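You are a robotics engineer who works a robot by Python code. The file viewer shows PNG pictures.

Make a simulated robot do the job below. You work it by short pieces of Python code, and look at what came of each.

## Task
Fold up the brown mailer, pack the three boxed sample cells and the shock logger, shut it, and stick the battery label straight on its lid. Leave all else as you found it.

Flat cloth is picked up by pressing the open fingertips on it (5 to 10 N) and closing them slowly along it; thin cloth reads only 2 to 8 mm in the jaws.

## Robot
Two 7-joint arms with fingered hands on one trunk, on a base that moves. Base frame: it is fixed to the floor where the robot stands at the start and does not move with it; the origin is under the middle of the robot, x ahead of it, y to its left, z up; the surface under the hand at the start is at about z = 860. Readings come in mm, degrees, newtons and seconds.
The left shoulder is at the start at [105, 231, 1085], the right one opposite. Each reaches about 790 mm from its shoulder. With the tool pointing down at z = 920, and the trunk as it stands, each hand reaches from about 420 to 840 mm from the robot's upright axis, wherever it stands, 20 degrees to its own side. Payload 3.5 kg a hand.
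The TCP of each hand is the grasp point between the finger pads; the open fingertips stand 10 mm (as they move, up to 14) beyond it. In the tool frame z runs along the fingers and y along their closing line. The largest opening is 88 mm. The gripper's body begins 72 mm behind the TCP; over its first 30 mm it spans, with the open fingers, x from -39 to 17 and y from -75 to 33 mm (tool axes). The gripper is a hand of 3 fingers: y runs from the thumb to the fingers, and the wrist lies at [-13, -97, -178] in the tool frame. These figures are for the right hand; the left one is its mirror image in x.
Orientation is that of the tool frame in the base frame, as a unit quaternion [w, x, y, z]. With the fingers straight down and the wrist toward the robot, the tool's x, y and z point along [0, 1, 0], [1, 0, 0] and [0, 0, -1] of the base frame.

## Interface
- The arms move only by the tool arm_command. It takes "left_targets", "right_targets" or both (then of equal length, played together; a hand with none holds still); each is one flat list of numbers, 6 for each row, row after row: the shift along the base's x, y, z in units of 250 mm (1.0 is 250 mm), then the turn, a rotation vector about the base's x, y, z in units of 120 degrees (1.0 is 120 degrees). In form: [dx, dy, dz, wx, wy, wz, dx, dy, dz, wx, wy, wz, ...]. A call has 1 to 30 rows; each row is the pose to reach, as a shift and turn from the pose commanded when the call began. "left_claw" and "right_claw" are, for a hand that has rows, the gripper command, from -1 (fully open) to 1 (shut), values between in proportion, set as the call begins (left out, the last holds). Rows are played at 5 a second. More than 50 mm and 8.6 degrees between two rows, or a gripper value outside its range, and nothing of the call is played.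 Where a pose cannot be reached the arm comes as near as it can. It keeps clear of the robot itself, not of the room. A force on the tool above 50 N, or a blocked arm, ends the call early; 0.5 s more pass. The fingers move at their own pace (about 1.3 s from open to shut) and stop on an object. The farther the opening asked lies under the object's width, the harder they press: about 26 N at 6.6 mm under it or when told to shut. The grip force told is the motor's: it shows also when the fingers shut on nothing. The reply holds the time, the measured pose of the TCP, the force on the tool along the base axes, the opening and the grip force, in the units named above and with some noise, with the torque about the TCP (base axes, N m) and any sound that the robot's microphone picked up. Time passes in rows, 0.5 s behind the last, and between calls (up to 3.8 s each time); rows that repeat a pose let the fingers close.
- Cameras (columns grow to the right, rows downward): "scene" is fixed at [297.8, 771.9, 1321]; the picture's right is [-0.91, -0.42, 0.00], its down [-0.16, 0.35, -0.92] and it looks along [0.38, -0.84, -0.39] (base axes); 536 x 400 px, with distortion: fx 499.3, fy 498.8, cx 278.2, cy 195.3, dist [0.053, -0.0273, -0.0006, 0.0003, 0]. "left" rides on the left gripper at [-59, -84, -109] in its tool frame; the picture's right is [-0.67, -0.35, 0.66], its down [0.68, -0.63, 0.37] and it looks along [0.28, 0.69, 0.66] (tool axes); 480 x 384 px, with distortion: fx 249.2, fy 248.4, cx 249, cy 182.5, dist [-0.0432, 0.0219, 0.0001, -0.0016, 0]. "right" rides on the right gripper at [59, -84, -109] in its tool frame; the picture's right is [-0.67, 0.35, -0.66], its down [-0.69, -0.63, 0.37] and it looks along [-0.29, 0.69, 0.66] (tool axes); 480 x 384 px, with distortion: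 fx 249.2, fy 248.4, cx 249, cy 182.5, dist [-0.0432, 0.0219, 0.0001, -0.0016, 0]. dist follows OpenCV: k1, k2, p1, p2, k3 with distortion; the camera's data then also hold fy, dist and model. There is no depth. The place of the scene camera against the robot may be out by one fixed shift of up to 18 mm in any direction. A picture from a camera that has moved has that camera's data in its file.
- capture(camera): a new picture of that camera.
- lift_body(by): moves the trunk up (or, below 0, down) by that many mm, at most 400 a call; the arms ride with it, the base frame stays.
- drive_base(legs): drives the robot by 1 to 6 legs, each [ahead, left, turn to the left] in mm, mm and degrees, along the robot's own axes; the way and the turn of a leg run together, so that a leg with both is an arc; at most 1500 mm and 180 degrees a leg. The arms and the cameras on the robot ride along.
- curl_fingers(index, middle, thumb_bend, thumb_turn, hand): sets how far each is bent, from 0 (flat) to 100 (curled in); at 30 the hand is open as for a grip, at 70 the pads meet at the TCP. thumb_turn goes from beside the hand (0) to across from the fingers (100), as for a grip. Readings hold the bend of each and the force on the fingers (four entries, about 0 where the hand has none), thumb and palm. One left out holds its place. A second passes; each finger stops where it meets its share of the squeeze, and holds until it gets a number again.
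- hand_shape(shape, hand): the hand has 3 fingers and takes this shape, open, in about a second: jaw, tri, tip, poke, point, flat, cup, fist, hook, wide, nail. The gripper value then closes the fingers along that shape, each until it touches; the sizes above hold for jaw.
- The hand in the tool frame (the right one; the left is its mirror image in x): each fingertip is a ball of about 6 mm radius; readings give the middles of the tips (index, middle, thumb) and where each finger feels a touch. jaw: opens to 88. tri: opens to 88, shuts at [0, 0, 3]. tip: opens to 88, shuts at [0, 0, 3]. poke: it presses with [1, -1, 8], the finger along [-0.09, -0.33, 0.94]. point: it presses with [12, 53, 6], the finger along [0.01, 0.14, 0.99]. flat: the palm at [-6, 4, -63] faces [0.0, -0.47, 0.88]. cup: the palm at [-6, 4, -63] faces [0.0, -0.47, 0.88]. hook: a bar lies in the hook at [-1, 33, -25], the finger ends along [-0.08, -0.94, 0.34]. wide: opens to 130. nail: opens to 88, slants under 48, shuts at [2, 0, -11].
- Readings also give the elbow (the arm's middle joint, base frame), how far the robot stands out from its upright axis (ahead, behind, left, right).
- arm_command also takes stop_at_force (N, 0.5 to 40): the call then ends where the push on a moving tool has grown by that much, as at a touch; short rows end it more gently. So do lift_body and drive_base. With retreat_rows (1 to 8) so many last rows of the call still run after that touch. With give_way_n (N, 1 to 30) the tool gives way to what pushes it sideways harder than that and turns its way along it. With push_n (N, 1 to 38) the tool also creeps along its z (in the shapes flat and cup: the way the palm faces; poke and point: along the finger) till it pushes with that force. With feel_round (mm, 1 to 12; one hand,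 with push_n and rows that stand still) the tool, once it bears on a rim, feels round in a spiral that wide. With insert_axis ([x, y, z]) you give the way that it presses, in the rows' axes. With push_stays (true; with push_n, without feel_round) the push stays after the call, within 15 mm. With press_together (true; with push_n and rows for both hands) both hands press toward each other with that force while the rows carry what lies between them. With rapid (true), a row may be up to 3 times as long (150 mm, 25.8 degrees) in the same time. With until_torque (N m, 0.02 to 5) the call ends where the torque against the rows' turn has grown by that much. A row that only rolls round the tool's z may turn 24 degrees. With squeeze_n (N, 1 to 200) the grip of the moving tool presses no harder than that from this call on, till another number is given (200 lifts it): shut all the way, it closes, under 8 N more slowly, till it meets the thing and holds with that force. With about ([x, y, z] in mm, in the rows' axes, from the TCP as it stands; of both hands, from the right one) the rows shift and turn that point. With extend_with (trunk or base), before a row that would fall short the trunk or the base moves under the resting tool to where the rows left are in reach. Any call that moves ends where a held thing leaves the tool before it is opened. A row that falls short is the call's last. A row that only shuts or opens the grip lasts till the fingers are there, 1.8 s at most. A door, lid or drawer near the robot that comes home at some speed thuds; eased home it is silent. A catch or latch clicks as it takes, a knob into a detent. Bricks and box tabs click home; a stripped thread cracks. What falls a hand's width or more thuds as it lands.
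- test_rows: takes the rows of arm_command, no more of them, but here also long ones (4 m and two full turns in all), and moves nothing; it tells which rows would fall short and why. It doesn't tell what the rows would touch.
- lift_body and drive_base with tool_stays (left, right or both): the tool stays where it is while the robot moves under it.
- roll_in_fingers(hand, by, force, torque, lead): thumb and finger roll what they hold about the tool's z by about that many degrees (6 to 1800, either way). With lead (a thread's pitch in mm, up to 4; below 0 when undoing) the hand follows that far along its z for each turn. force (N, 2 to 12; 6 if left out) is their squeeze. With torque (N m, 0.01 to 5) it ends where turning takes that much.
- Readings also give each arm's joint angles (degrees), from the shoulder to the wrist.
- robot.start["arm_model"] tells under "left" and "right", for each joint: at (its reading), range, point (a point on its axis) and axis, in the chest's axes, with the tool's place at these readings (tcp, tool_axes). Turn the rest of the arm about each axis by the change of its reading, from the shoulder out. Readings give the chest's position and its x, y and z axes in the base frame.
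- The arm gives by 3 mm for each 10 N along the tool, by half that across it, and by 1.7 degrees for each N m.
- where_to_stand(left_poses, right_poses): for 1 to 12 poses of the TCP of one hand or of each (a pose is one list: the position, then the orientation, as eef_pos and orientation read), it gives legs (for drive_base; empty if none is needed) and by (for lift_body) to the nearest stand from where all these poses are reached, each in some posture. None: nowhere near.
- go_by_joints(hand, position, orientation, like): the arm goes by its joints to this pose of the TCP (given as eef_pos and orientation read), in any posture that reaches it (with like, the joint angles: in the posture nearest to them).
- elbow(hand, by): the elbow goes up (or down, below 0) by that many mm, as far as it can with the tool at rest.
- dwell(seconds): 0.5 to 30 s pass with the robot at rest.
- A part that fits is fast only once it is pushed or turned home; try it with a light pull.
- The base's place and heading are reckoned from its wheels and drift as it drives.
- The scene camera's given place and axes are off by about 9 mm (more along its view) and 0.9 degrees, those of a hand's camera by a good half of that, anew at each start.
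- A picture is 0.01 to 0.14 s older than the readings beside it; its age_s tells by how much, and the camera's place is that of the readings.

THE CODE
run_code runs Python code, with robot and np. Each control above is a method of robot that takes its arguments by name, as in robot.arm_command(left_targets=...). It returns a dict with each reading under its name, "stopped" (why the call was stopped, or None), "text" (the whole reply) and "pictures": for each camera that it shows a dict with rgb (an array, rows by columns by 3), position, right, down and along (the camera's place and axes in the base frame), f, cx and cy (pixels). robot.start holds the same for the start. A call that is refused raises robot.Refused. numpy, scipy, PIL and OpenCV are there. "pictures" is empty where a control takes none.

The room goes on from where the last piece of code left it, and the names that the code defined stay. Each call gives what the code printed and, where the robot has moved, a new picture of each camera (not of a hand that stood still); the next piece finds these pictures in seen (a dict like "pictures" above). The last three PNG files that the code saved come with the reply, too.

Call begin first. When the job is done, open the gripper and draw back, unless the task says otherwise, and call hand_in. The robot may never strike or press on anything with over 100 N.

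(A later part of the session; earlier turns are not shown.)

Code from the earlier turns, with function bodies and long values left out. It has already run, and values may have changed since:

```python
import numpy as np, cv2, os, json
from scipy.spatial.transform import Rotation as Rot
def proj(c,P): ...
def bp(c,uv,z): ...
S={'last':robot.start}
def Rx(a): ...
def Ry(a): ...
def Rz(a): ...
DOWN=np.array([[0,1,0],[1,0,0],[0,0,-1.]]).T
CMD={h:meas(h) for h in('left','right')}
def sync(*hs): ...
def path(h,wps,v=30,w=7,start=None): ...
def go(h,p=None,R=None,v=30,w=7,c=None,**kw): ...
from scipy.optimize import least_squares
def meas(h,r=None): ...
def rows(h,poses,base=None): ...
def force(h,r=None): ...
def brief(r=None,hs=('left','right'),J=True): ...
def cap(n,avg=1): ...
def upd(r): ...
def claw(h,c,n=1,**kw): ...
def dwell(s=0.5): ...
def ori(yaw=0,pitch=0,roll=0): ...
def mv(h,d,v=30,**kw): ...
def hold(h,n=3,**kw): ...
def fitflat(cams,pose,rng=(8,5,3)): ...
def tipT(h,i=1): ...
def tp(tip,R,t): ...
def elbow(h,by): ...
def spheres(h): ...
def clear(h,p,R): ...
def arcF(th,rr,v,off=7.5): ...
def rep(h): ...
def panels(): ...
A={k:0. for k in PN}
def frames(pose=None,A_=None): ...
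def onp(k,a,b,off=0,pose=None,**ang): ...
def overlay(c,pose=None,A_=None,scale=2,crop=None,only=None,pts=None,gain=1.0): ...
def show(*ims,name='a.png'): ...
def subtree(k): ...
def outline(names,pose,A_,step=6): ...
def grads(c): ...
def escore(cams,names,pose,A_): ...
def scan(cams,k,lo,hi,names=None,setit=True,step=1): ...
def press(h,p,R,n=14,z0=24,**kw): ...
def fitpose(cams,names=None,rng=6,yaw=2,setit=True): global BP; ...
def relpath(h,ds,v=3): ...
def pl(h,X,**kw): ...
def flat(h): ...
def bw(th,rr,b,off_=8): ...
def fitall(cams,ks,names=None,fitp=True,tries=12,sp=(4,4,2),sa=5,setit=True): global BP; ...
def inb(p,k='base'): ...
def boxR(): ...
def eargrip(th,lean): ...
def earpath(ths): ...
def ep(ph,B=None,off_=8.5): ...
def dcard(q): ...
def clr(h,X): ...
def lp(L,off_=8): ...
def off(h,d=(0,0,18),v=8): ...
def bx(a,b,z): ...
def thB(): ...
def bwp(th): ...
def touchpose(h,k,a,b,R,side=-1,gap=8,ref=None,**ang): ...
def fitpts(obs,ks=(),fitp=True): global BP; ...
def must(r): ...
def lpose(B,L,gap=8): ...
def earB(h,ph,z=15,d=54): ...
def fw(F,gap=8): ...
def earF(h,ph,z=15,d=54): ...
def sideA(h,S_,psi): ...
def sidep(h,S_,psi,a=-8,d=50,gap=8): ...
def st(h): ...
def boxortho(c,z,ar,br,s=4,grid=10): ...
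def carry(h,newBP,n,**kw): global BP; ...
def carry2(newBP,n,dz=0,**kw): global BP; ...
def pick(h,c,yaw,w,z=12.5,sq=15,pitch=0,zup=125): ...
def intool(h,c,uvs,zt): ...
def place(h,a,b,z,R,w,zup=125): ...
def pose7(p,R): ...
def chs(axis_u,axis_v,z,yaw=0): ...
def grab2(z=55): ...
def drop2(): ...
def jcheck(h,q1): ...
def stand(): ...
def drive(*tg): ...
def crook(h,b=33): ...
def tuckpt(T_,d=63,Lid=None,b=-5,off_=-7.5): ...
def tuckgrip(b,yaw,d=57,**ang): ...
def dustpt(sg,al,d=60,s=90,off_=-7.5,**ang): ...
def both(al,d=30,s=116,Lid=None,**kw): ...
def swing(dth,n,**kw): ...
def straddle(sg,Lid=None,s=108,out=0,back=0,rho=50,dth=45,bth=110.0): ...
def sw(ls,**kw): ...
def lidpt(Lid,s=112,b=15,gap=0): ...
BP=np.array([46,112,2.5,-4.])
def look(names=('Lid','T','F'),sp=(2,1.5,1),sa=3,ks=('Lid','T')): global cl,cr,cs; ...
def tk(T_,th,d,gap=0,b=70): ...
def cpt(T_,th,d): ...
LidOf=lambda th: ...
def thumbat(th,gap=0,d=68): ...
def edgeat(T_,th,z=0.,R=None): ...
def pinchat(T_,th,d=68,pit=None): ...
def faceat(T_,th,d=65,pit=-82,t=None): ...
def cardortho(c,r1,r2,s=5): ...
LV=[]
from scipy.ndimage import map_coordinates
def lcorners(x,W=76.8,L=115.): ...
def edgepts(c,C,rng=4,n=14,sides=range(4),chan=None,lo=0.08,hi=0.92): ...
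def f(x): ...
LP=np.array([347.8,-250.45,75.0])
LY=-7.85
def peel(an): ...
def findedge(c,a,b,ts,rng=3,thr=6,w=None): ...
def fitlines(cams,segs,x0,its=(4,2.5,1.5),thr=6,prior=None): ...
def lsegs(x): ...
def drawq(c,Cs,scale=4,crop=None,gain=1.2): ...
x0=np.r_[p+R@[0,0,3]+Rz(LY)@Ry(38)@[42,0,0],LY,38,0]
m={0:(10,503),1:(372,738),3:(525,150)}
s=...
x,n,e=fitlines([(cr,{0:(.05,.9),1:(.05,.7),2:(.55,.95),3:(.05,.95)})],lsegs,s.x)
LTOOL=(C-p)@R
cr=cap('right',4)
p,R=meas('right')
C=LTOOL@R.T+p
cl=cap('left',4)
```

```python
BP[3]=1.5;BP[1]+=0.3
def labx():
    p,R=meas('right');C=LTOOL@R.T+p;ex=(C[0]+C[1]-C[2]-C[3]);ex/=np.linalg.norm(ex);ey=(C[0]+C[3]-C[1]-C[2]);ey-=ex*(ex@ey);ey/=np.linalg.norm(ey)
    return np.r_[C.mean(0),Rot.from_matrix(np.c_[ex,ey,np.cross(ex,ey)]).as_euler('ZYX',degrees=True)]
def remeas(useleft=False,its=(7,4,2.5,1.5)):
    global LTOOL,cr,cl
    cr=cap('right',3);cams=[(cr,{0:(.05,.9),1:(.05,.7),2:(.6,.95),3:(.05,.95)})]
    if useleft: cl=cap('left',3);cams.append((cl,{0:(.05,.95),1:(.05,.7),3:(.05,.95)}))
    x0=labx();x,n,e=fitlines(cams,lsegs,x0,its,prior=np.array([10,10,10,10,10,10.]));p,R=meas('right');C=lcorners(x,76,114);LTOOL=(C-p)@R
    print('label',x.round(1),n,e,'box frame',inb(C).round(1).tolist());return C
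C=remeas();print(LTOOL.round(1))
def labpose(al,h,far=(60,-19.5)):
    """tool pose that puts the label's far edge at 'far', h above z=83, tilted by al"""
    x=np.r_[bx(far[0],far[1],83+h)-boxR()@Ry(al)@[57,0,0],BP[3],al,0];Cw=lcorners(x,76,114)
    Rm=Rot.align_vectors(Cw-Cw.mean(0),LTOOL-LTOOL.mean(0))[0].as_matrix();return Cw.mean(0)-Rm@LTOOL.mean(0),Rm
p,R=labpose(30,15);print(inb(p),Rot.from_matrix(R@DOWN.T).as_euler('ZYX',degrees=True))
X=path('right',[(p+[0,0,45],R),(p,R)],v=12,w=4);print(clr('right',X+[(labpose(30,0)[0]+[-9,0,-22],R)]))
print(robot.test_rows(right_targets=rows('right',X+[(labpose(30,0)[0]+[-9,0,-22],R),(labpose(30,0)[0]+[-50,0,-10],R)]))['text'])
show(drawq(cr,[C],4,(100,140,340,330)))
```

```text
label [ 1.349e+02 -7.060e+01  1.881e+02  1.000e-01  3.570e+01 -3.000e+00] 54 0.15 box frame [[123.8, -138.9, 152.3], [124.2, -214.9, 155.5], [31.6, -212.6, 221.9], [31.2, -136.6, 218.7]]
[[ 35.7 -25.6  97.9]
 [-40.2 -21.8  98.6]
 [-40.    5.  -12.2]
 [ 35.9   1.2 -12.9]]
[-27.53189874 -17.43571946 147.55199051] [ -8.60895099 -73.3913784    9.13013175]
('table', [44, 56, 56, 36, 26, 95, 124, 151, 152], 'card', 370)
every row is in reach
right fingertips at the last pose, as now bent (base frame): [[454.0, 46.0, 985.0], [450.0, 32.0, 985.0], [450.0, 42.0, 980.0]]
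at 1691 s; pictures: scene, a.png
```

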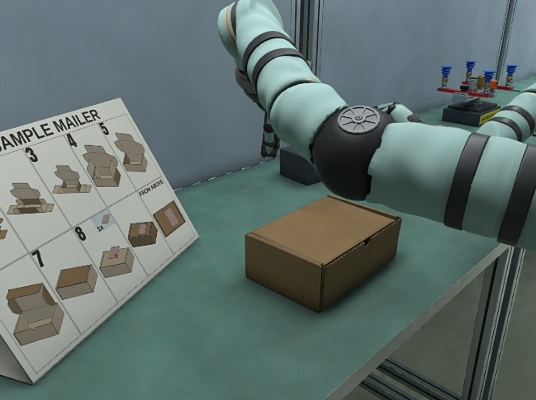

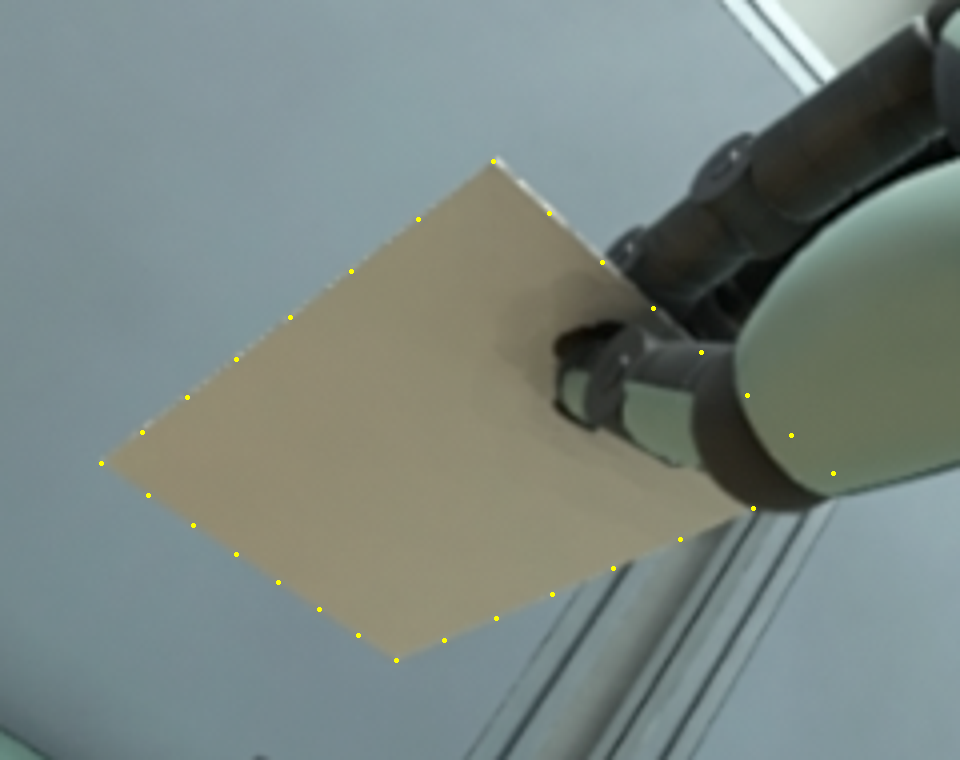

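```python
pl('right',X);dwell(1)
C=remeas();C=remeas(True,(4,2.5,1.5))
show(drawq(cr,[C],3,(100,140,340,350)),drawq(cl,[C],3,(260,0,480,330)),boxortho(cl,82,(-100,100),(-140,140),2.5,20))
```

```text
label [ 64.3  84.  124.6   2.7  30.2  -5.9] 56 0.1 box frame [[57.7, 19.5, 91.5], [63.2, -56.0, 98.3], [-35.3, -58.1, 155.7], [-40.8, 17.4, 149.0]]
label [ 62.1  84.5 124.3   2.6  29.9  -6.3] 97 0.38 box frame [[55.5, 20.0, 91.3], [61.2, -55.5, 98.5], [-37.6, -57.5, 155.4], [-43.2, 18.0, 148.2]]
at 1696 s; pictures: scene, right
```

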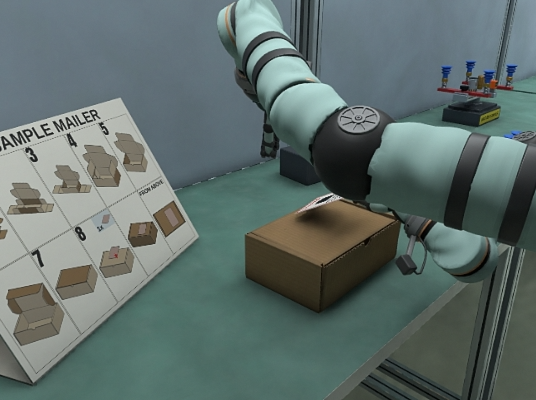

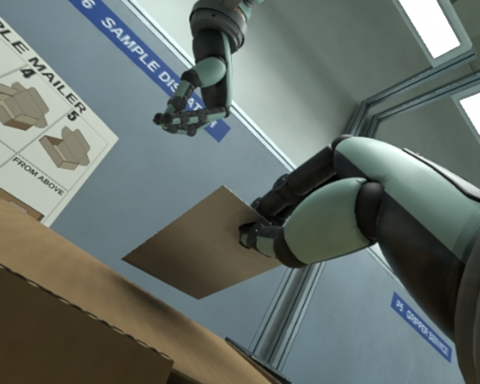

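```python
C=remeas(True,(3,2,1.5))
go('right',*labpose(30,12),v=4,w=2);dwell(1)
for i in range(3):
    C=remeas(True,(5,3,1.5));print(S['last']['right_fingertips'],S['last']['right_finger forces']);dwell(1.5)
show(drawq(cr,[C],2.5,(100,140,340,350)),drawq(cl,[C],2.5,(260,0,480,330)),name='a.png')
show(boxortho(cl,82,(-100,100),(-140,140),2.5,20),name='b.png')
```

```text
label [ 61.9  84.6 124.3   2.5  29.8  -6.5] 95 0.36 box frame [[55.5, 19.9, 91.2], [61.1, -55.5, 98.7], [-37.8, -57.3, 155.3], [-43.4, 18.2, 147.9]]
label [ 64.5  84.5 123.6   0.7  29.4   1.8] 76 0.25 box frame [[62.1, 18.4, 95.6], [59.9, -57.6, 93.5], [-39.4, -56.1, 149.6], [-37.1, 19.8, 151.6]]
[[4.3, 1.4, 2.7], [-9.1, 3.6, 1.4], [-0.9, -4.2, 1.8]] [10.3, 5.3, 0.0, 0.0, 15.5, 0.1]
label [ 64.6  85.9 124.    2.   29.5   1.6] 74 0.29 box frame [[61.3, 21.0, 95.9], [60.9, -55.0, 94.0], [-38.3, -55.8, 150.2], [-37.9, 20.1, 152.0]]
[[5.3, 0.9, 2.5], [-9.1, 3.6, 1.4], [0.2, -4.8, 0.4]] [10.3, 5.2, 0.0, 0.0, 15.3, 0.1]
label [ 64.4  86.  123.7   2.1  29.2   2.1] 77 0.36 box frame [[61.3, 21.3, 96.1], [60.7, -54.7, 93.7], [-38.7, -55.8, 149.4], [-38.2, 20.1, 151.8]]
[[5.3, 0.9, 2.5], [-9.1, 3.6, 1.4], [0.2, -4.8, 0.4]] [10.3, 5.2, 0.0, 0.0, 15.3, 0.0]
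at 1703 s; pictures: scene, right, a.png, b.png
```

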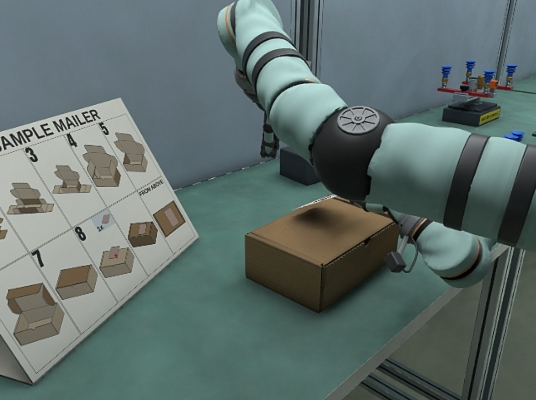

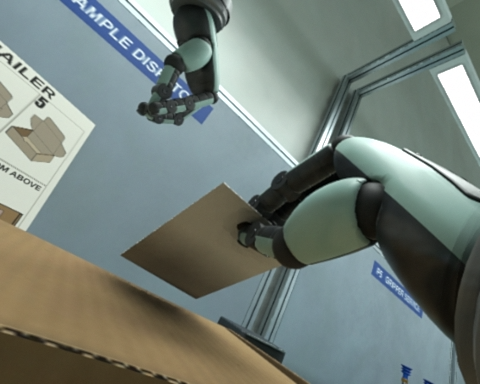

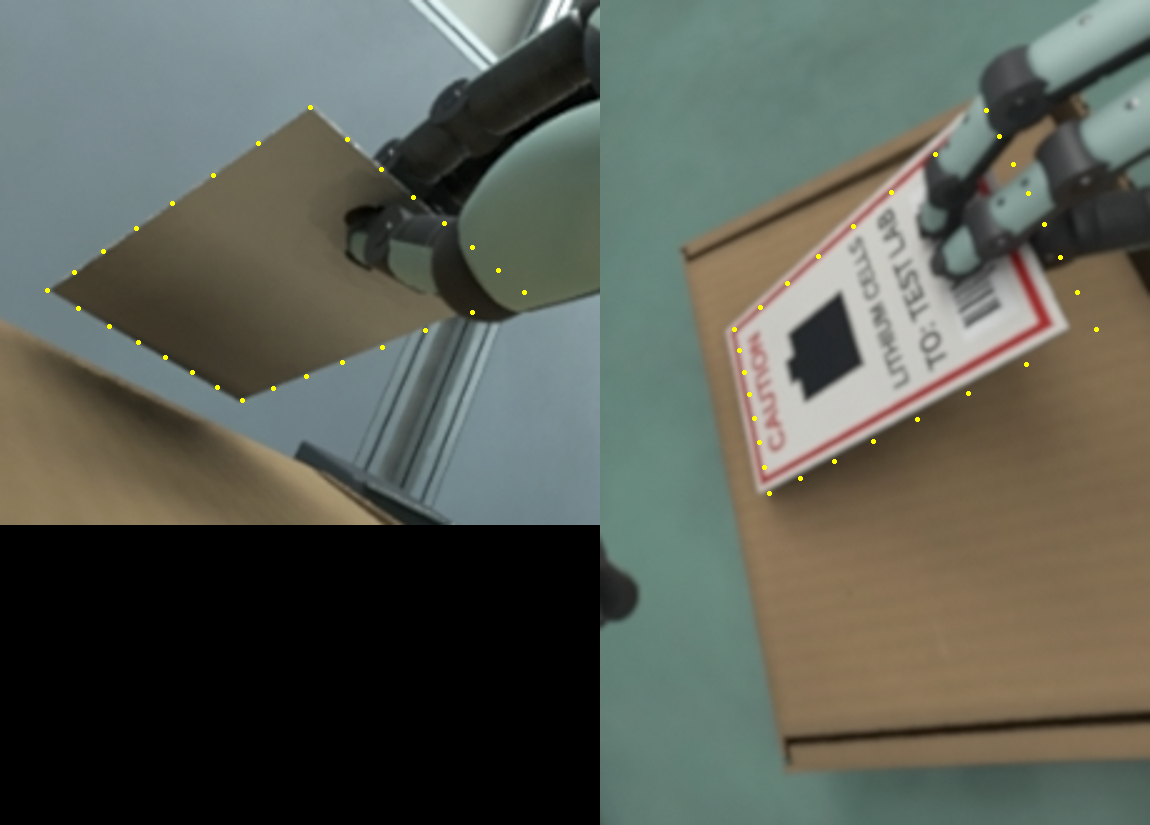

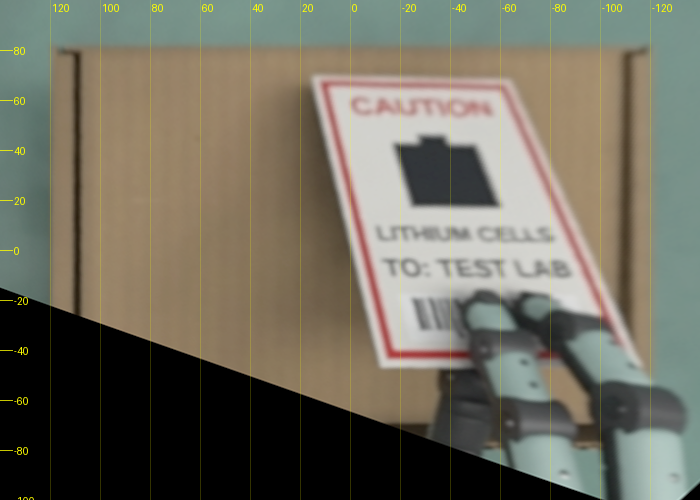

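```python
def findline(c,a,b,ts,rng,w,thr):
    g=c['rgb'].astype(float)@np.array(w,float);o=[]
    for t in ts:
        u=proj(c,a+(b-a)*t);d=proj(c,a+(b-a)*(t+.01))-u
        if np.linalg.norm(d)<1e-6 or u.min()<rng+3 or u[0]>g.shape[1]-rng-4 or u[1]>g.shape[0]-rng-4:continue
        d/=np.linalg.norm(d);nn=np.array([d[1],-d[0]]);s=np.arange(-rng,rng+.01,.1)
        v=sum(map_coordinates(g,[(u+d*k+s[:,None]*nn)[:,1],(u+d*k+s[:,None]*nn)[:,0]],order=3,prefilter=False) for k in(-1,0,1))/3;k=v.argmax()
        if 0<k<len(s)-1 and v[k]-max(v[:k+1].min(),v[k:].min())>thr:o.append((t,u+s[k]*nn,nn))
    return o
def fitred(cams,x0,dims,its=(7,4,2.5),prior=(20,20,20,20,20,20),free=False):
    x0=np.r_[x0,dims];x=x0.copy();pr=np.r_[prior,[10,10] if free else [1e-3,1e-3]]
    def segs(y): C=lcorners(y[:6],*y[6:]);return [(C[i],C[(i+1)%4]) for i in range(4)]
    for rng in its:
        S_=segs(x);O=[(c,i,t,uv,nn) for c,d in cams for i,(lo,hi) in d.items() for t,uv,nn in findline(c,*S_[i],np.linspace(lo,hi,16),rng,[1,-1.25,0],8)]
        def f(y):
            S_=segs(y);return np.r_[[(proj(c,S_[i][0]+(S_[i][1]-S_[i][0])*t)-uv)@nn for c,i,t,uv,nn in O],(y-x0)/pr]
        s=least_squares(f,x,loss='soft_l1',f_scale=0.3);x=s.x
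    return x,len(O),round(float(np.median(np.abs(s.fun[:len(O)]))),2)
al={i:(.08,.92) for i in range(4)}
x,n,e=fitred([(c,al) for c in LV],np.r_[LP,LY,0,0],(69,107),its=(4,2.5,2),free=True);print(x.round(2),n,e)
RD=x[6:]
xl=labx()+[4,0,0,0,0,0]
x,n,e=fitred([(cl,{0:(.08,.92),1:(.05,.75),2:(.7,.95),3:(.05,.95)})],xl,RD);print(x.round(2),n,e)
C2=lcorners(x[:6],76,114);print(inb(C2).round(1));show(drawq(cl,[C2,lcorners(x[:6],*RD)],4,(290,20,480,220)))
```

```text
[ 3.4817e+02 -2.5043e+02  7.4970e+01 -8.0100e+00  1.7000e-01  3.2000e-01
  6.9240e+01  1.0778e+02] 179 0.2
[ 69.17  83.94 123.28   2.27  30.54   2.65  69.24 107.78] 64 0.01
[[ 65.5  19.1  94.8]
 [ 64.7 -56.8  91.8]
 [-33.4 -58.1 149.7]
 [-32.7  17.8 152.8]]
at 1703 s; pictures: a.png
```

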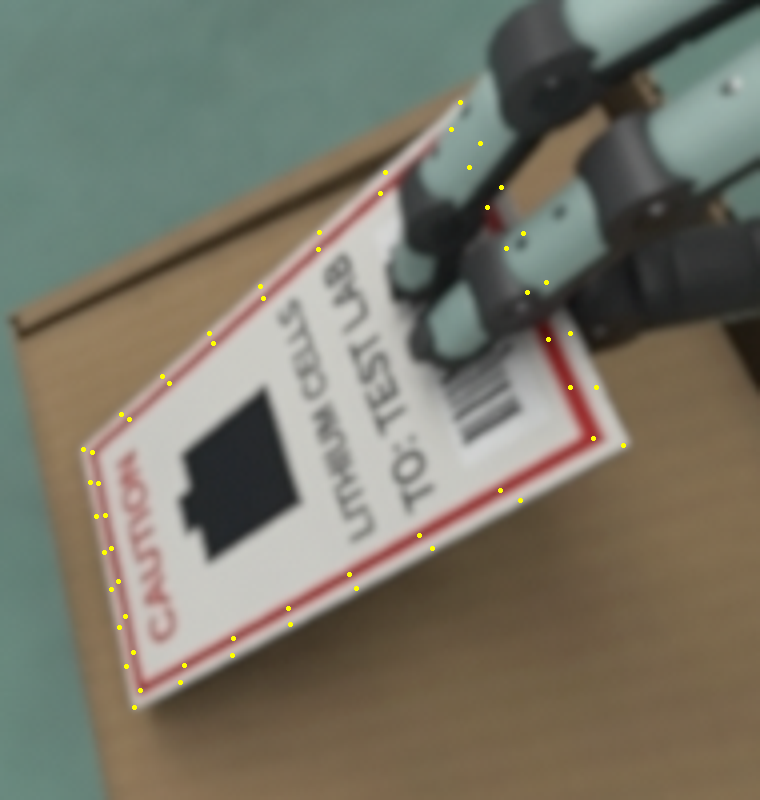

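```python
def lidmeas(c):
    o={}
    E=findedge(c,bx(81.5,100,82.5),bx(81.5,-100,82.5),np.linspace(0,1,25),4,4,w=np.array([1,-1,0.]))
    Q=inb(bp(c,np.array([e[1] for e in E]),82.5));k=np.polyfit(Q[:,1],Q[:,0],1);o['back']=(round(k[1],1),round(-np.degrees(k[0]),2),len(E))
    for nm,b in(('left',109.3),('right',-109.3)):
        E=findline(c,bx(72,b,82.5),bx(-60,b,82.5),np.linspace(0,1,25),4,[-1,-1,-1],40)
        if len(E)>4:
            Q=inb(bp(c,np.array([e[1] for e in E]),82.5));ok=np.abs(Q[:,1]-np.median(Q[:,1]))<1.5;k=np.polyfit(Q[ok,0],Q[ok,1],1);o[nm]=(round(k[1],1),round(np.degrees(k[0]),2),int(ok.sum()))
    return o
print(lidmeas(cl))
def lmeas(sides={0:(.08,.92),1:(.05,.75),2:(.7,.95),3:(.05,.95)},x0=None):
    global cl,LTOOL,LX
    cl=cap('left',3);x,n,e=fitred([(cl,sides)],labx() if x0 is None else x0,RD);LX=x[:6];C=lcorners(LX,76,114);p,R=meas('right');LTOOL=(C-p)@R;Q=inb(C)
    print('far mid',Q[:2].mean(0).round(1),'far edge yaw %.2f'%np.degrees(np.arctan2(Q[1,0]-Q[0,0],Q[0,1]-Q[1,1])),'yaw %.2f tilt %.1f roll %.1f'%(x[3]-BP[3],x[4],x[5]),'near mid',Q[2:].mean(0).round(1),n,e);return C
p,R=meas('right');LTOOL=(C2-p)@R
def servo(al,h):
    p,R=labpose(al,h);pm,Rm=meas('right');pc,Rc=CMD['right']
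    go('right',pc+(p-pm),R@Rm.T@Rc,v=2,w=1);dwell();return lmeas()
C=servo(29,6);C=servo(29,3)
```

```text
{'back': (np.float64(81.6), np.float64(-0.04), 25), 'left': (np.float64(109.2), np.float64(0.01), 18), 'right': (np.float64(-109.7), np.float64(-0.45), 19)}
far mid [ 58.4 -19.5  88.4] far edge yaw -0.45 yaw -0.11 tilt 28.5 roll 0.7 near mid [-41.8 -19.3 142.8] 64 0.01
far mid [ 61.5 -18.7  86.6] far edge yaw -1.00 yaw -0.29 tilt 28.4 roll 1.5 near mid [-38.8 -18.2 140.8] 64 0.01
at 1706 s; pictures: scene, right
```

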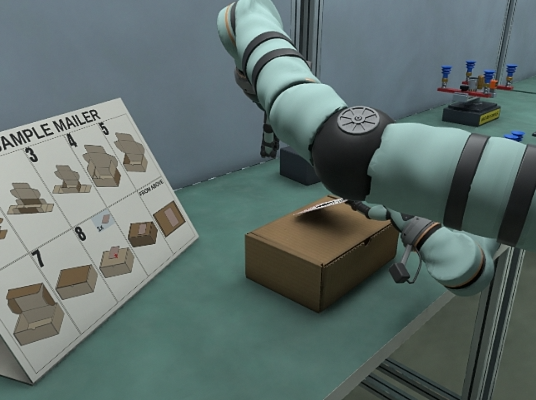

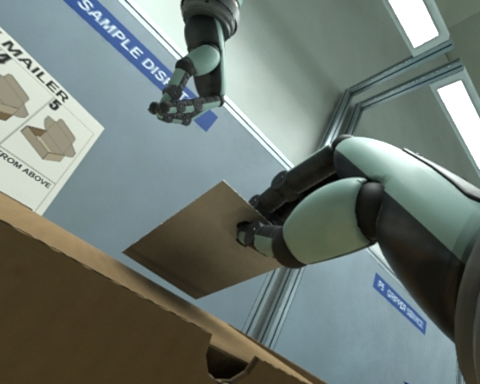

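```python
C=servo(28,0.5)
p0,R0=CMD['right'];Lp=98.
def arc(a0,a1): return boxR()@np.array([-Lp*(np.cos(np.radians(a1))-np.cos(np.radians(a0))),0,Lp*(np.sin(np.radians(a1))-np.sin(np.radians(a0)))])
r=go('right',p0+arc(28,24)+[0,0,-1],v=2,stop_at_force=4);dwell();print(force('right').round(1),S['last']['right_finger forces']);C=lmeas()
show(drawq(cl,[C],4,(290,20,480,220)),boxortho(cl,82.5,(-100,100),(-140,140),2.5,20))
```

```text
far mid [ 59.3 -20.   82.1] far edge yaw -0.16 yaw -0.14 tilt 28.3 roll 0.0 near mid [-41.1 -19.8 136.1] 64 0.01
[-0.1  0.7  0.4] [10.0, 5.2, 0.0, 0.0, 15.1, 0.0]
far mid [ 53.6 -30.7  61.5] far edge yaw 1.44 yaw -3.30 tilt 28.6 roll -9.8 near mid [-46.3 -25.  116.2] 55 0.18
at 1709 s; pictures: scene, right, a.png
```

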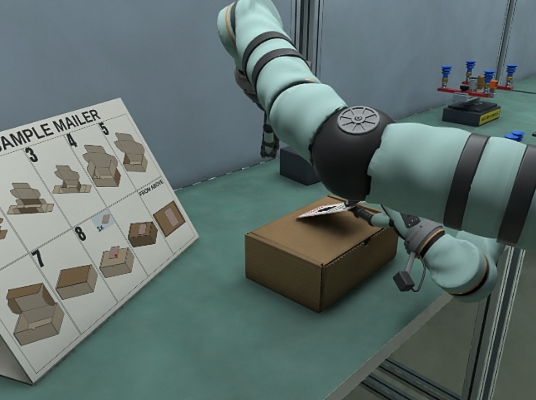

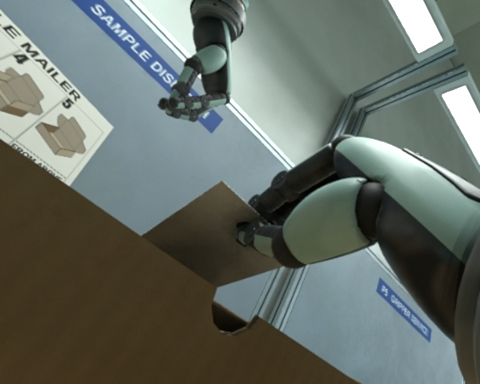

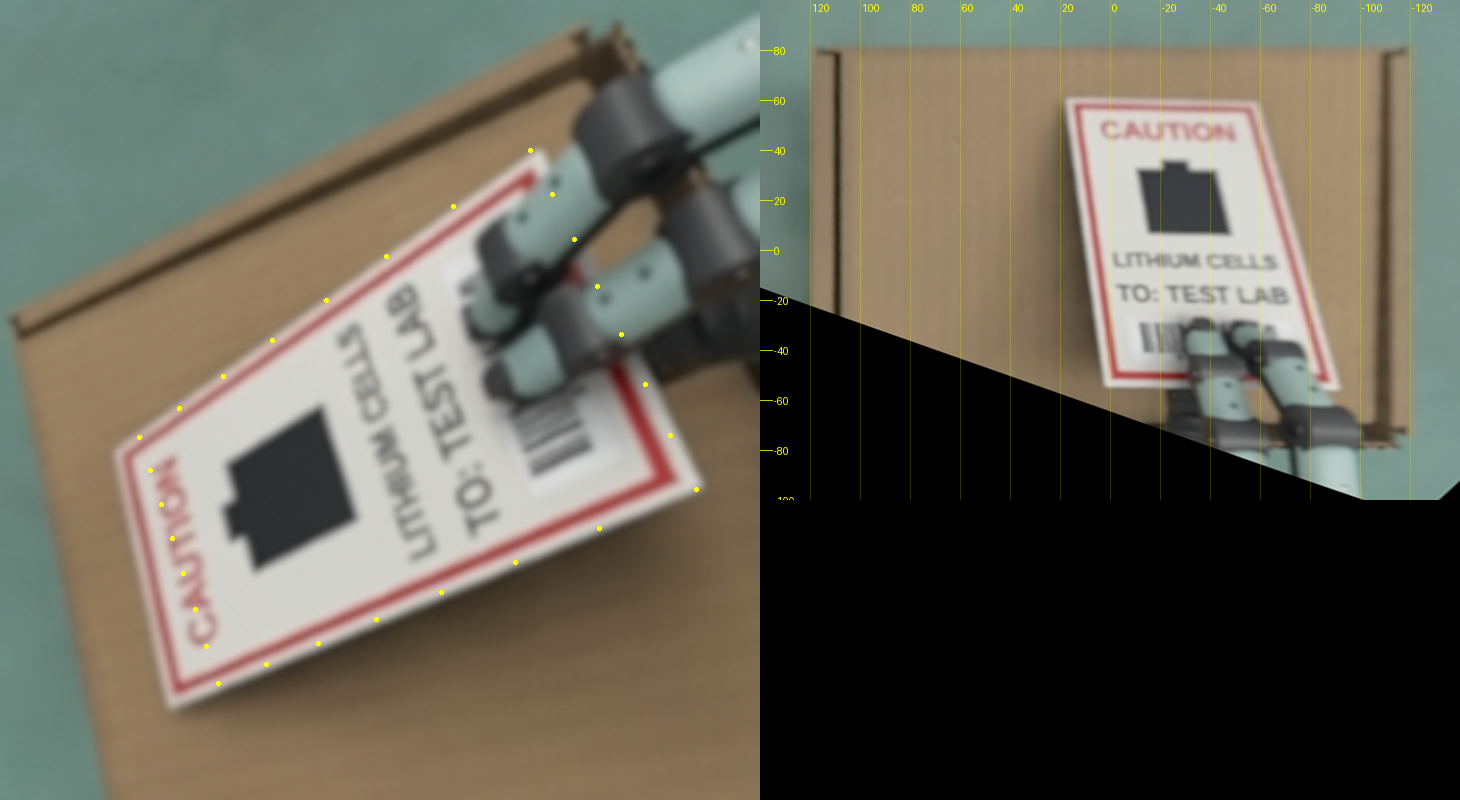

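```python
def guess(al): return np.r_[bx(60,-20,82.5)-boxR()@Ry(al)@[57,0,0],BP[3],al,0]
C=lmeas(x0=guess(24));print(lidmeas(cl));st('right');print(clr('right',[CMD['right']]))
for c_,rad in spheres('right'): print(inb(CMD['right'][0]+CMD['right'][1]@c_).round(),rad)
```

```text
far mid [ 59.7 -20.7  81.1] far edge yaw -1.02 yaw -0.81 tilt 24.1 roll 0.5 near mid [-44.3 -19.3 127.7] 64 0.01
{'back': (np.float64(81.6), np.float64(-0.02), 25), 'left': (np.float64(109.2), np.float64(0.02), 18), 'right': (np.float64(-109.5), np.float64(-0.68), 25)}
right [[-31.7, -15.1, 125.8], [-32.5, -29.1, 126.1], [-34.9, -19.3, 119.2]] F [-0.1  0.7  0.4] [10.0, 5.2, 0.0, 0.0, 15.1, 0.0] [71.0, 71.0, 69.0, 100.0] []
('table', [58, 69, 67, 47, 34, 108, 137, 165, 166], 'card', 375)
[-157.   51.   77.] 20
[-167.   27.   84.] 16
[-158.  -24.  106.] 40
[-197.  -20.   91.] 45
[-231.  -17.   78.] 55
[-124.  -17.  129.] 22
[-102.  -19.  154.] 18
[-85. -12. 173.] 9
[-86. -30. 174.] 9
at 1709 s; pictures: none, as the robot has not moved
```

```python
def turnfix(dyaw,d):
    p,R=CMD['right'];c=bx(60,-20,82);Rr=Rz(dyaw);return c+Rr@(p-c)+d,Rr@R
r=go('right',*turnfix(0.9,boxR()@[0.3,1.0,0]+arc(24,19)),v=2,w=1,stop_at_force=4);dwell();print(force('right').round(1),S['last']['right_finger forces']);C=lmeas(x0=guess(19));print(lidmeas(cl))
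RLp=boxR()@ori(-70,0)
X=path('left',[(bx(55,0,140),RLp),(bx(55,-20,105),RLp)],v=15);print(robot.test_rows(left_targets=rows('left',X+[(bx(55,-20,88),RLp)]))['text'])
cr=cap('right',2)
show(drawq(cl,[C],4,(290,20,480,220)),overlay(cr,scale=3,only=[],crop=(130,130,380,384),gain=1.4))
```

```text
[-0.2 -0.3  0.5] [10.9, 4.9, 0.0, 0.0, 15.7, 0.0]
far mid [ 61.5 -22.6  84.6] far edge yaw -3.62 yaw -1.84 tilt 16.8 roll 6.1 near mid [-47.5 -19.1 117.6] 64 0.01
{'back': (np.float64(81.6), np.float64(0.01), 25), 'left': (np.float64(109.2), np.float64(0.04), 18), 'right': (np.float64(-109.5), np.float64(-0.64), 25)}
every row is in reach
left fingertips at the last pose, as now bent (base frame): [[570.0, 1.0, 945.0], [585.0, 1.0, 945.0], [576.0, -3.0, 947.0]]
at 1711 s; pictures: scene, right, a.png
```

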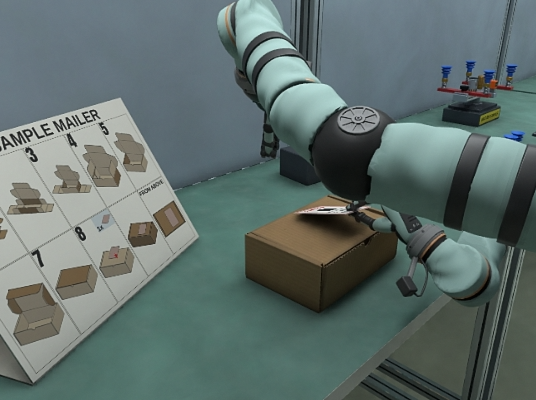

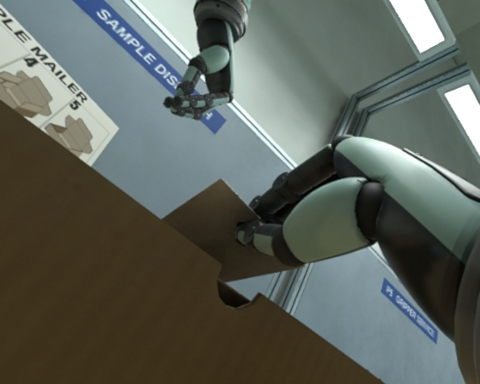

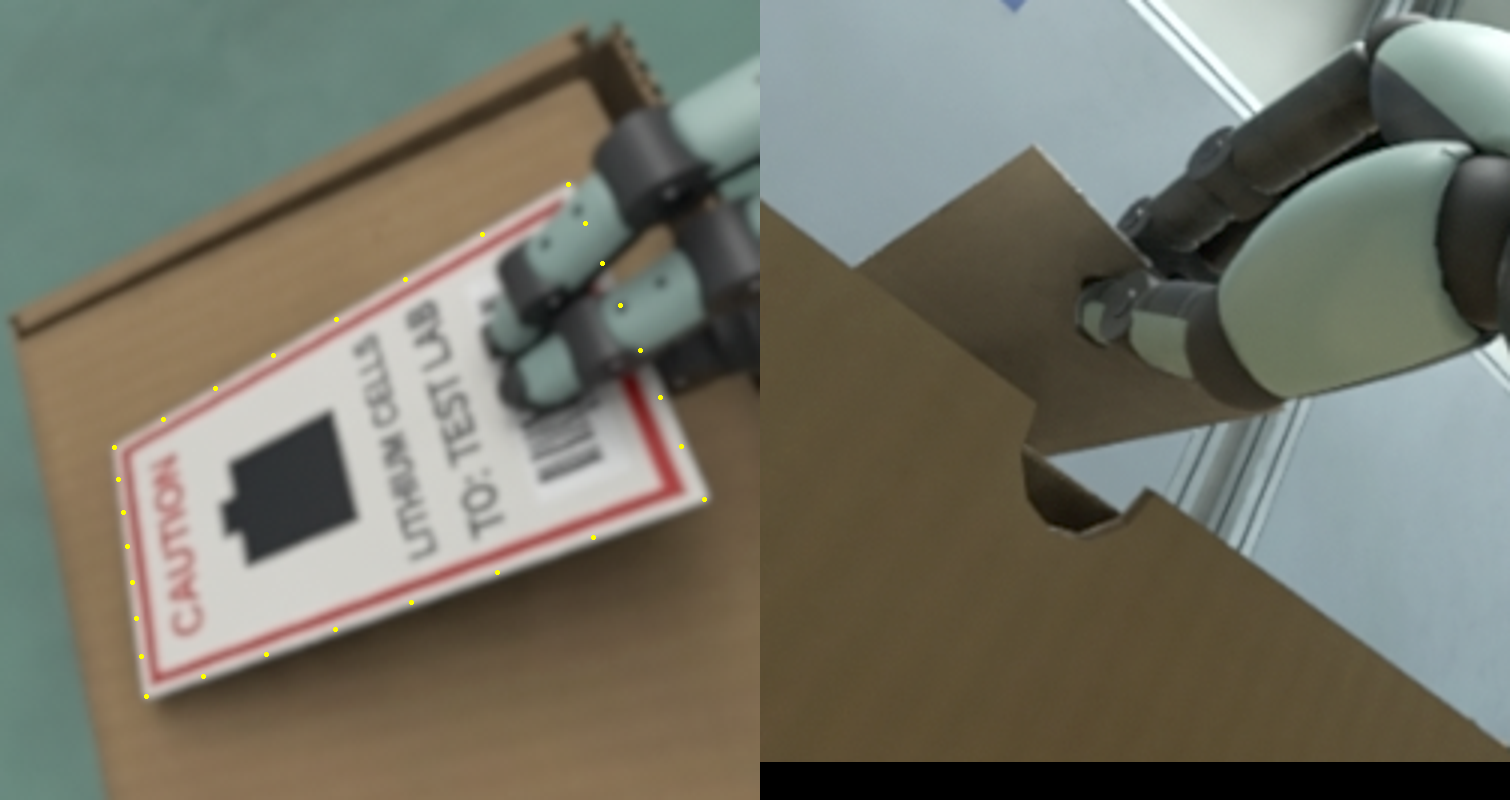

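```python
def servo2(al,h):
    p,R=labpose(al,h);pm,Rm=meas('right');pc,Rc=CMD['right'];tg=(pc+(p-pm),R@Rm.T@Rc);print(clr('right',[tg])[1][:5],Rot.from_matrix(tg[1]@DOWN.T).as_euler('ZYX',degrees=True).round(1))
    must(go('right',*tg,v=2,w=1,stop_at_force=4));dwell();print(force('right').round(1));return lmeas(x0=guess(al))
C=servo2(17.5,-1.5)
show(drawq(cl,[C],4,(290,20,480,220)),boxortho(cl,82.5,(-100,100),(-140,140),2.5,20))
```

```text
[43, 56, 59, 40, 29] [  8.8 -73.8  -6.4]
[ 0.7 -0.8  0. ]
far mid [ 59.  -16.6  80.6] far edge yaw 1.41 yaw 1.31 tilt 17.6 roll -0.3 near mid [-49.6 -19.1 115.1] 64 0.01
at 1714 s; pictures: scene, right, a.png
```

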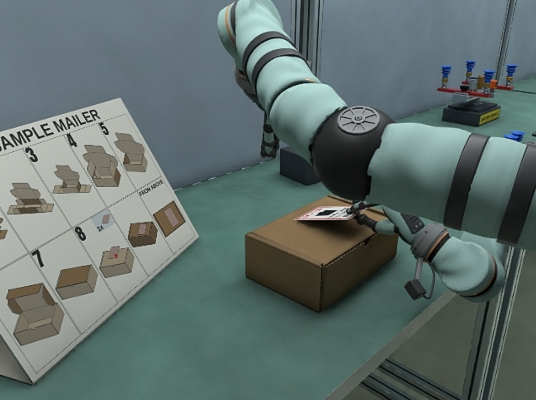

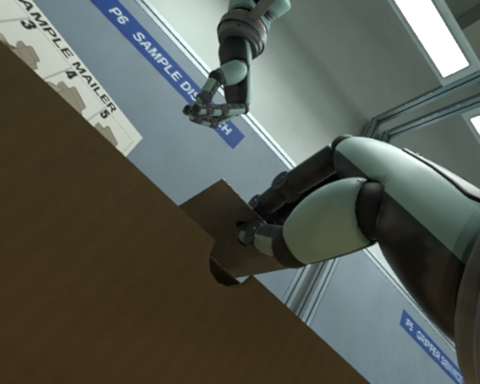

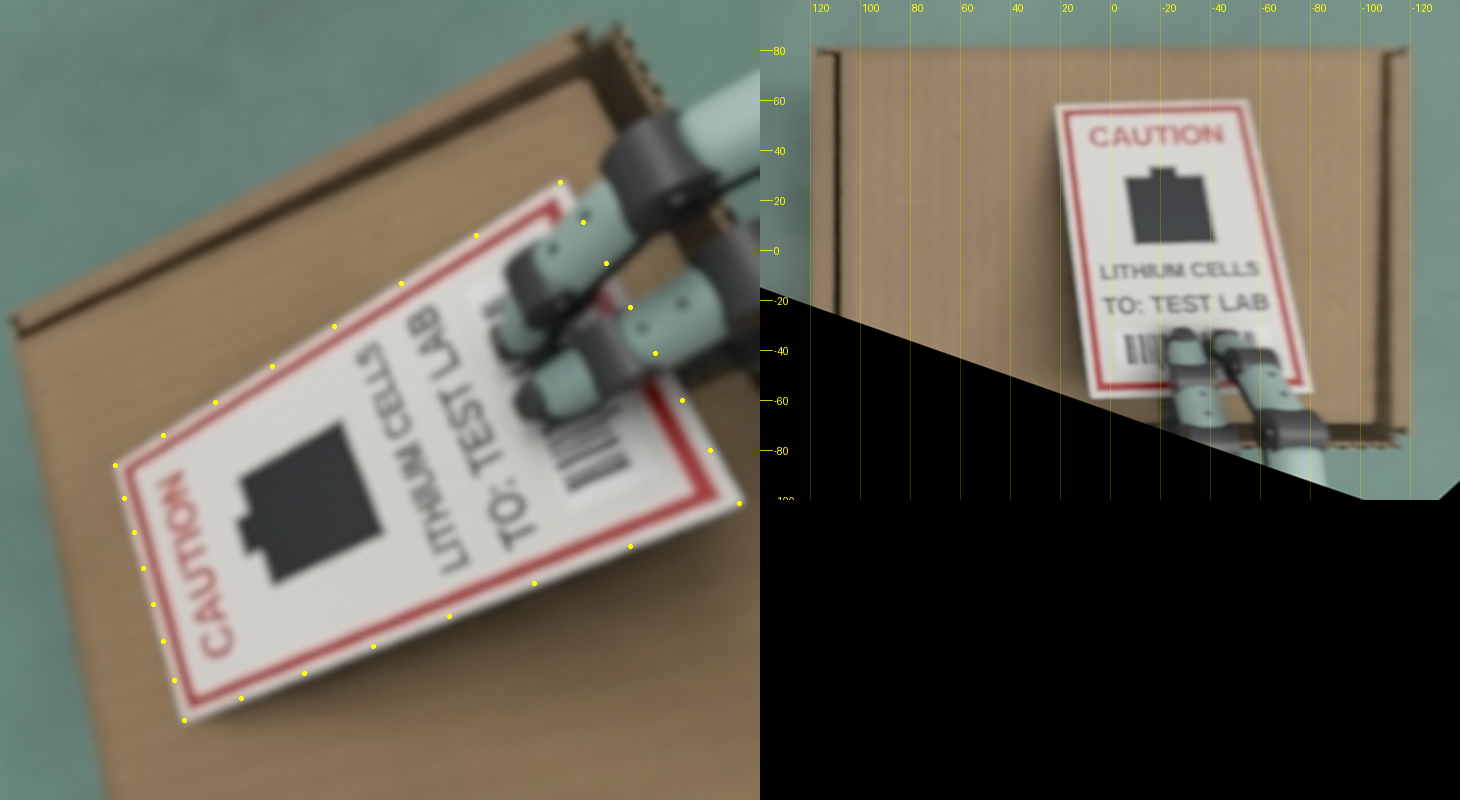

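```python
for i in range(4):
    Q=inb(C);yaw=LX[3]-BP[3];fm=Q[:2].mean(0)
    if abs(yaw)<0.35 and abs(fm[1]+19.5)<1.2 and abs(fm[0]-60)<1.6 and abs(LX[5])<1.5:break
    p,R=labpose(17.5,-2);pm,Rm=meas('right');pc,Rc=CMD['right'];g=0.7
    Rd=Rot.from_rotvec(Rot.from_matrix(R@Rm.T).as_rotvec()*g).as_matrix()
    must(go('right',pc+(p-pm)*g,Rd@Rc,v=1,w=.5,stop_at_force=4));dwell();C=lmeas(x0=guess(17.5))
print(lidmeas(cl));st('right')
```

```text
far mid [ 60.5 -18.   80.6] far edge yaw 0.90 yaw 0.78 tilt 17.1 roll -0.4 near mid [-48.4 -19.5 114.2] 64 0.01
far mid [ 60.2 -18.4  80.6] far edge yaw 1.13 yaw 1.00 tilt 17.5 roll -0.4 near mid [-48.5 -20.3 114.9] 64 0.01
far mid [ 60.2 -19.   81.2] far edge yaw 0.73 yaw 0.33 tilt 17.1 roll -1.4 near mid [-48.7 -19.6 114.8] 64 0.01
{'back': (np.float64(81.6), np.float64(-0.05), 25), 'left': (np.float64(109.2), np.float64(0.04), 18), 'right': (np.float64(-109.5), np.float64(-0.72), 25)}
right [[-33.6, -15.7, 115.0], [-33.8, -30.6, 116.6], [-37.4, -20.2, 108.5]] F [-0.5 -0.5  0. ] [10.4, 4.1, 0.0, 0.0, 14.3, 0.0] [71.0, 71.0, 69.0, 100.0] []
at 1718 s; pictures: scene, right
```

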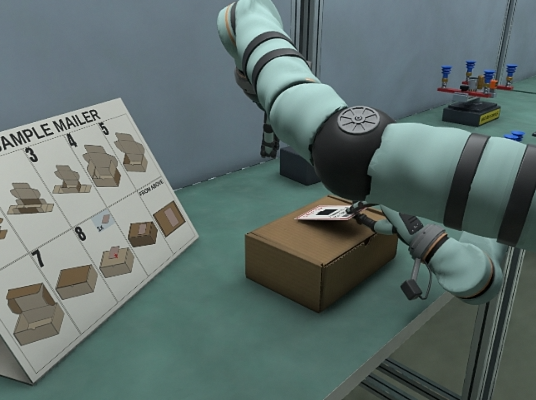

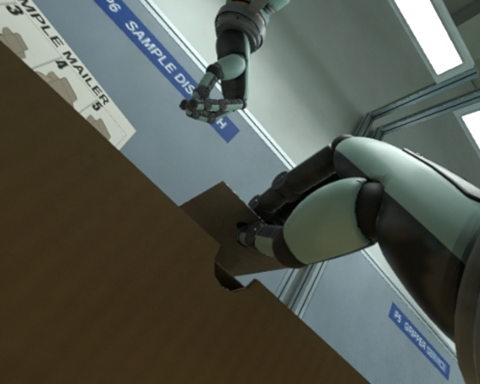

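```python
tI=tipT('left',0)
X=path('left',[tp(bx(47,0,145),RLp,tI),tp(bx(47,-19.5,104),RLp,tI)],v=15);pl('left',X);dwell();st('left')
c1=cap('left',2)
r=go('left',*tp(bx(47,-19.5,88),RLp,tI),v=1.5,stop_at_force=2.5);st('left')
r=hold('left',8,push_n=4,push_stays=True);st('left');st('right')
cl=cap('left',3)
x,n,e=fitred([(cl,{0:(.08,.92),1:(.05,.75),3:(.05,.95)})],guess(17),RD);print(x.round(2),n,e,inb(lcorners(x[:6],76,114)).round(1))
show(drawq(c1,[C],2),drawq(cl,[lcorners(x[:6],76,114)],2))
```

```text
left [[49.0, -18.5, 102.3], [62.4, -13.8, 101.9], [55.6, -19.1, 104.4]] F [ 0.  -0.1  0.7] [0.0, 0.1, 0.0, 0.1, 0.1, 0.1] [72.0, 72.0, 76.0, 100.0] []
STOPPED stopped in row 7 (left hand): the force on the tool changed by as much as was asked; the commanded pose now lies on the row's line, as far along as the tool got
left [[48.0, -19.5, 95.0], [61.5, -14.7, 94.6], [54.7, -20.0, 97.1]] F [-0.6  0.1  0.1] [0.1, 0.0, 0.0, 0.0, 0.0, 0.0] [72.0, 72.0, 76.0, 100.0] []
left [[48.3, -20.1, 94.9], [61.8, -15.3, 94.5], [55.0, -20.7, 97.0]] F [ 3.  -0.9  4.1] [0.1, 0.0, 0.1, 0.0, 0.0, 0.1] [72.0, 72.0, 76.0, 100.0] []
right [[-33.9, -15.8, 115.0], [-34.2, -30.7, 116.6], [-37.7, -20.3, 108.5]] F [-1.1 -0.5 -0.1] [10.6, 3.7, 0.1, 0.1, 14.7, 0.0] [71.0, 71.0, 69.0, 100.0] []
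[6.0260e+01 8.3340e+01 9.9490e+01 2.2700e+00 1.7310e+01 4.0000e-02
 6.9240e+01 1.0778e+02] 37 0.01 [[ 61.   18.9  81.6]
 [ 62.  -57.1  81.5]
 [-46.8 -58.6 115.4]
 [-47.8  17.4 115.5]]
at 1724 s; pictures: scene, left, a.png
```

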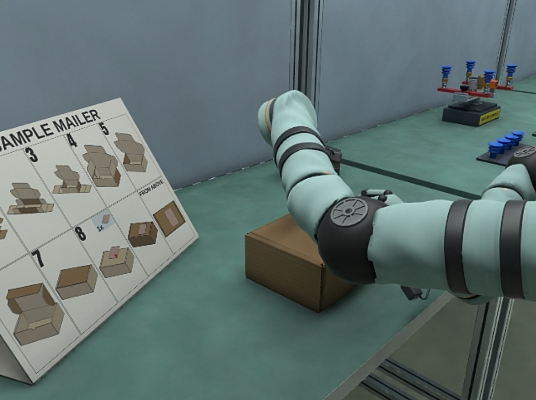

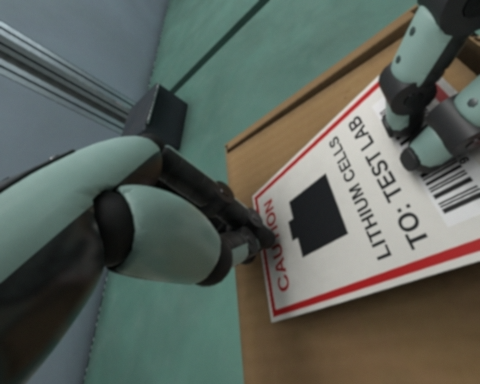

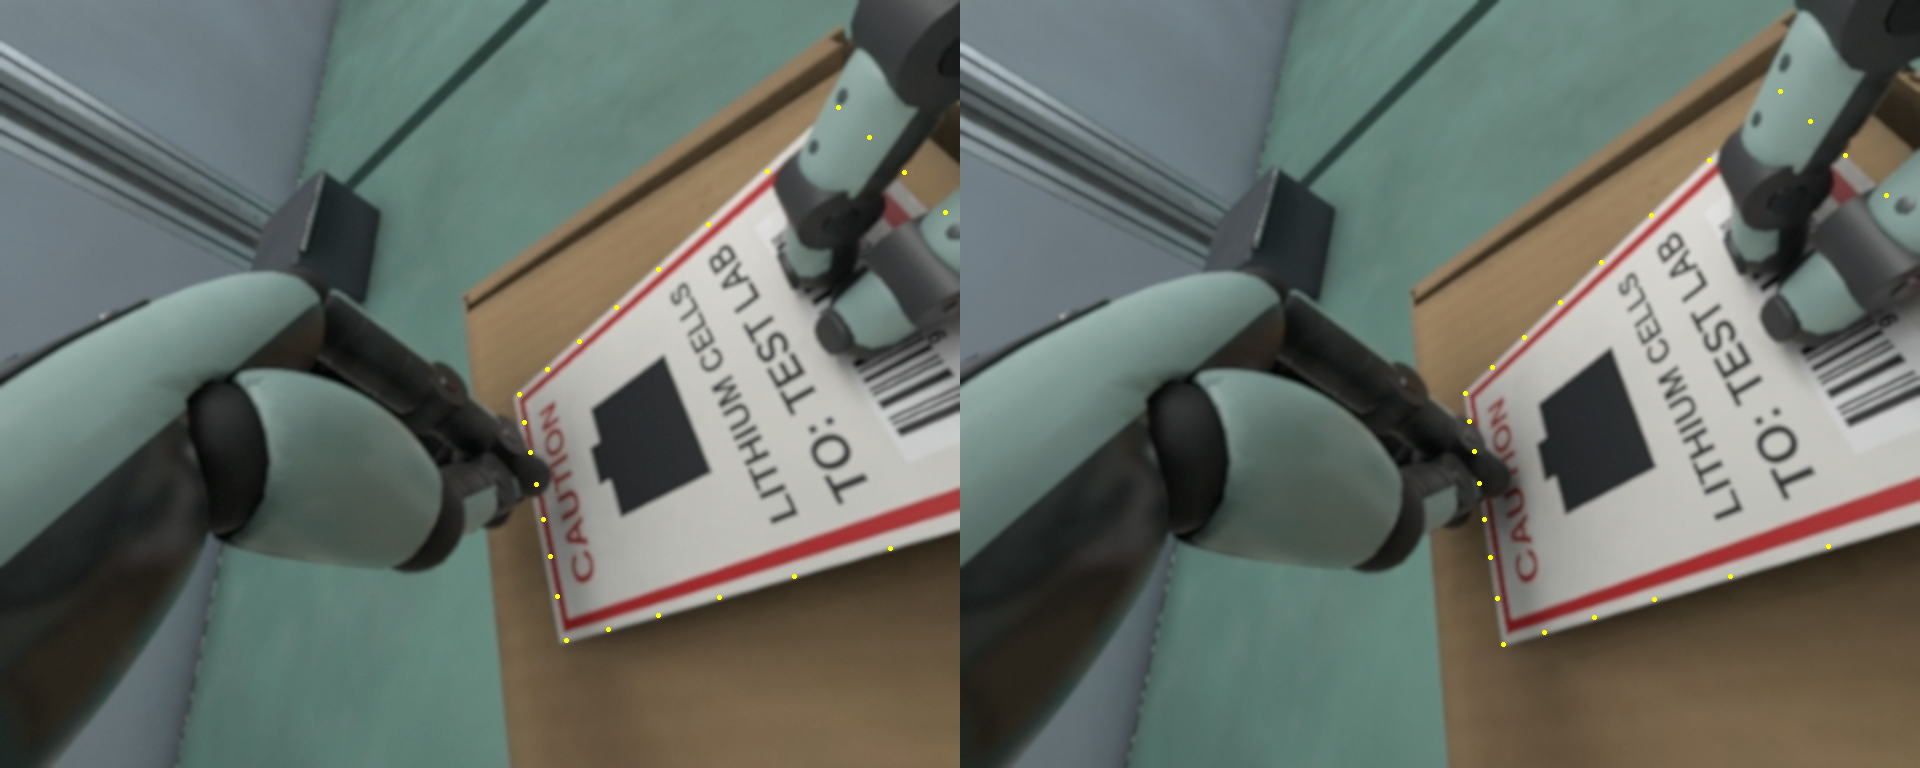

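```python
r=upd(robot.arm_command(right_targets=rows('right',[CMD['right']]*5),right_claw=0.88));print(r['stopped']);sync('right');st('right');st('left')
cl=cap('left',2);x,n,e=fitred([(cl,{0:(.08,.92),1:(.05,.75),3:(.05,.95)})],guess(15.5),RD);print(x.round(2),n,e,inb(lcorners(x[:6],76,114)).round(1))
c1=cl
off('right',boxR()@np.array([-30,0,0]),2.5);dwell();st('right');st('left')
cl=cap('left',2)
show(overlay(c1,scale=2,only=[]),overlay(cl,scale=2,only=[]))
```

```text
None
right [[-33.0, -15.1, 117.4], [-33.3, -28.8, 118.7], [-38.5, -20.2, 105.4]] F [ 0.4 -1.5 -0.8] [0.0, 0.0, 0.0, 0.0, 0.5, 0.0] [70.0, 70.0, 66.0, 100.0] []
left [[48.1, -20.2, 94.7], [61.6, -15.4, 94.3], [54.8, -20.7, 96.8]] F [1.7 0.  2.4] [0.0, 0.0, 0.0, 0.0, 0.0, 0.1] [72.0, 72.0, 76.0, 100.0] []
[ 59.93  83.25  98.48   2.32  16.38  -0.15  69.24 107.78] 38 0.01 [[ 60.9  18.8  81.3]
 [ 62.  -57.2  81.5]
 [-47.3 -58.7 113.7]
 [-48.5  17.3 113.5]]
right [[-61.7, -14.7, 122.5], [-62.2, -28.2, 122.3], [-68.9, -19.0, 106.0]] F [ 0.4  0.2 -0.3] [0.0, 0.0, 0.0, 0.1, 0.0, 0.0] [69.0, 68.0, 68.0, 100.0] []
left [[48.6, -19.8, 90.1], [62.6, -14.8, 90.1], [55.3, -20.4, 92.2]] F [-0.6  0.1  4.7] [0.0, 0.0, 0.0, 0.1, 0.0, 0.0] [72.0, 72.0, 76.0, 100.0] []
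at 1730 s; pictures: scene, right, left, a.png
```

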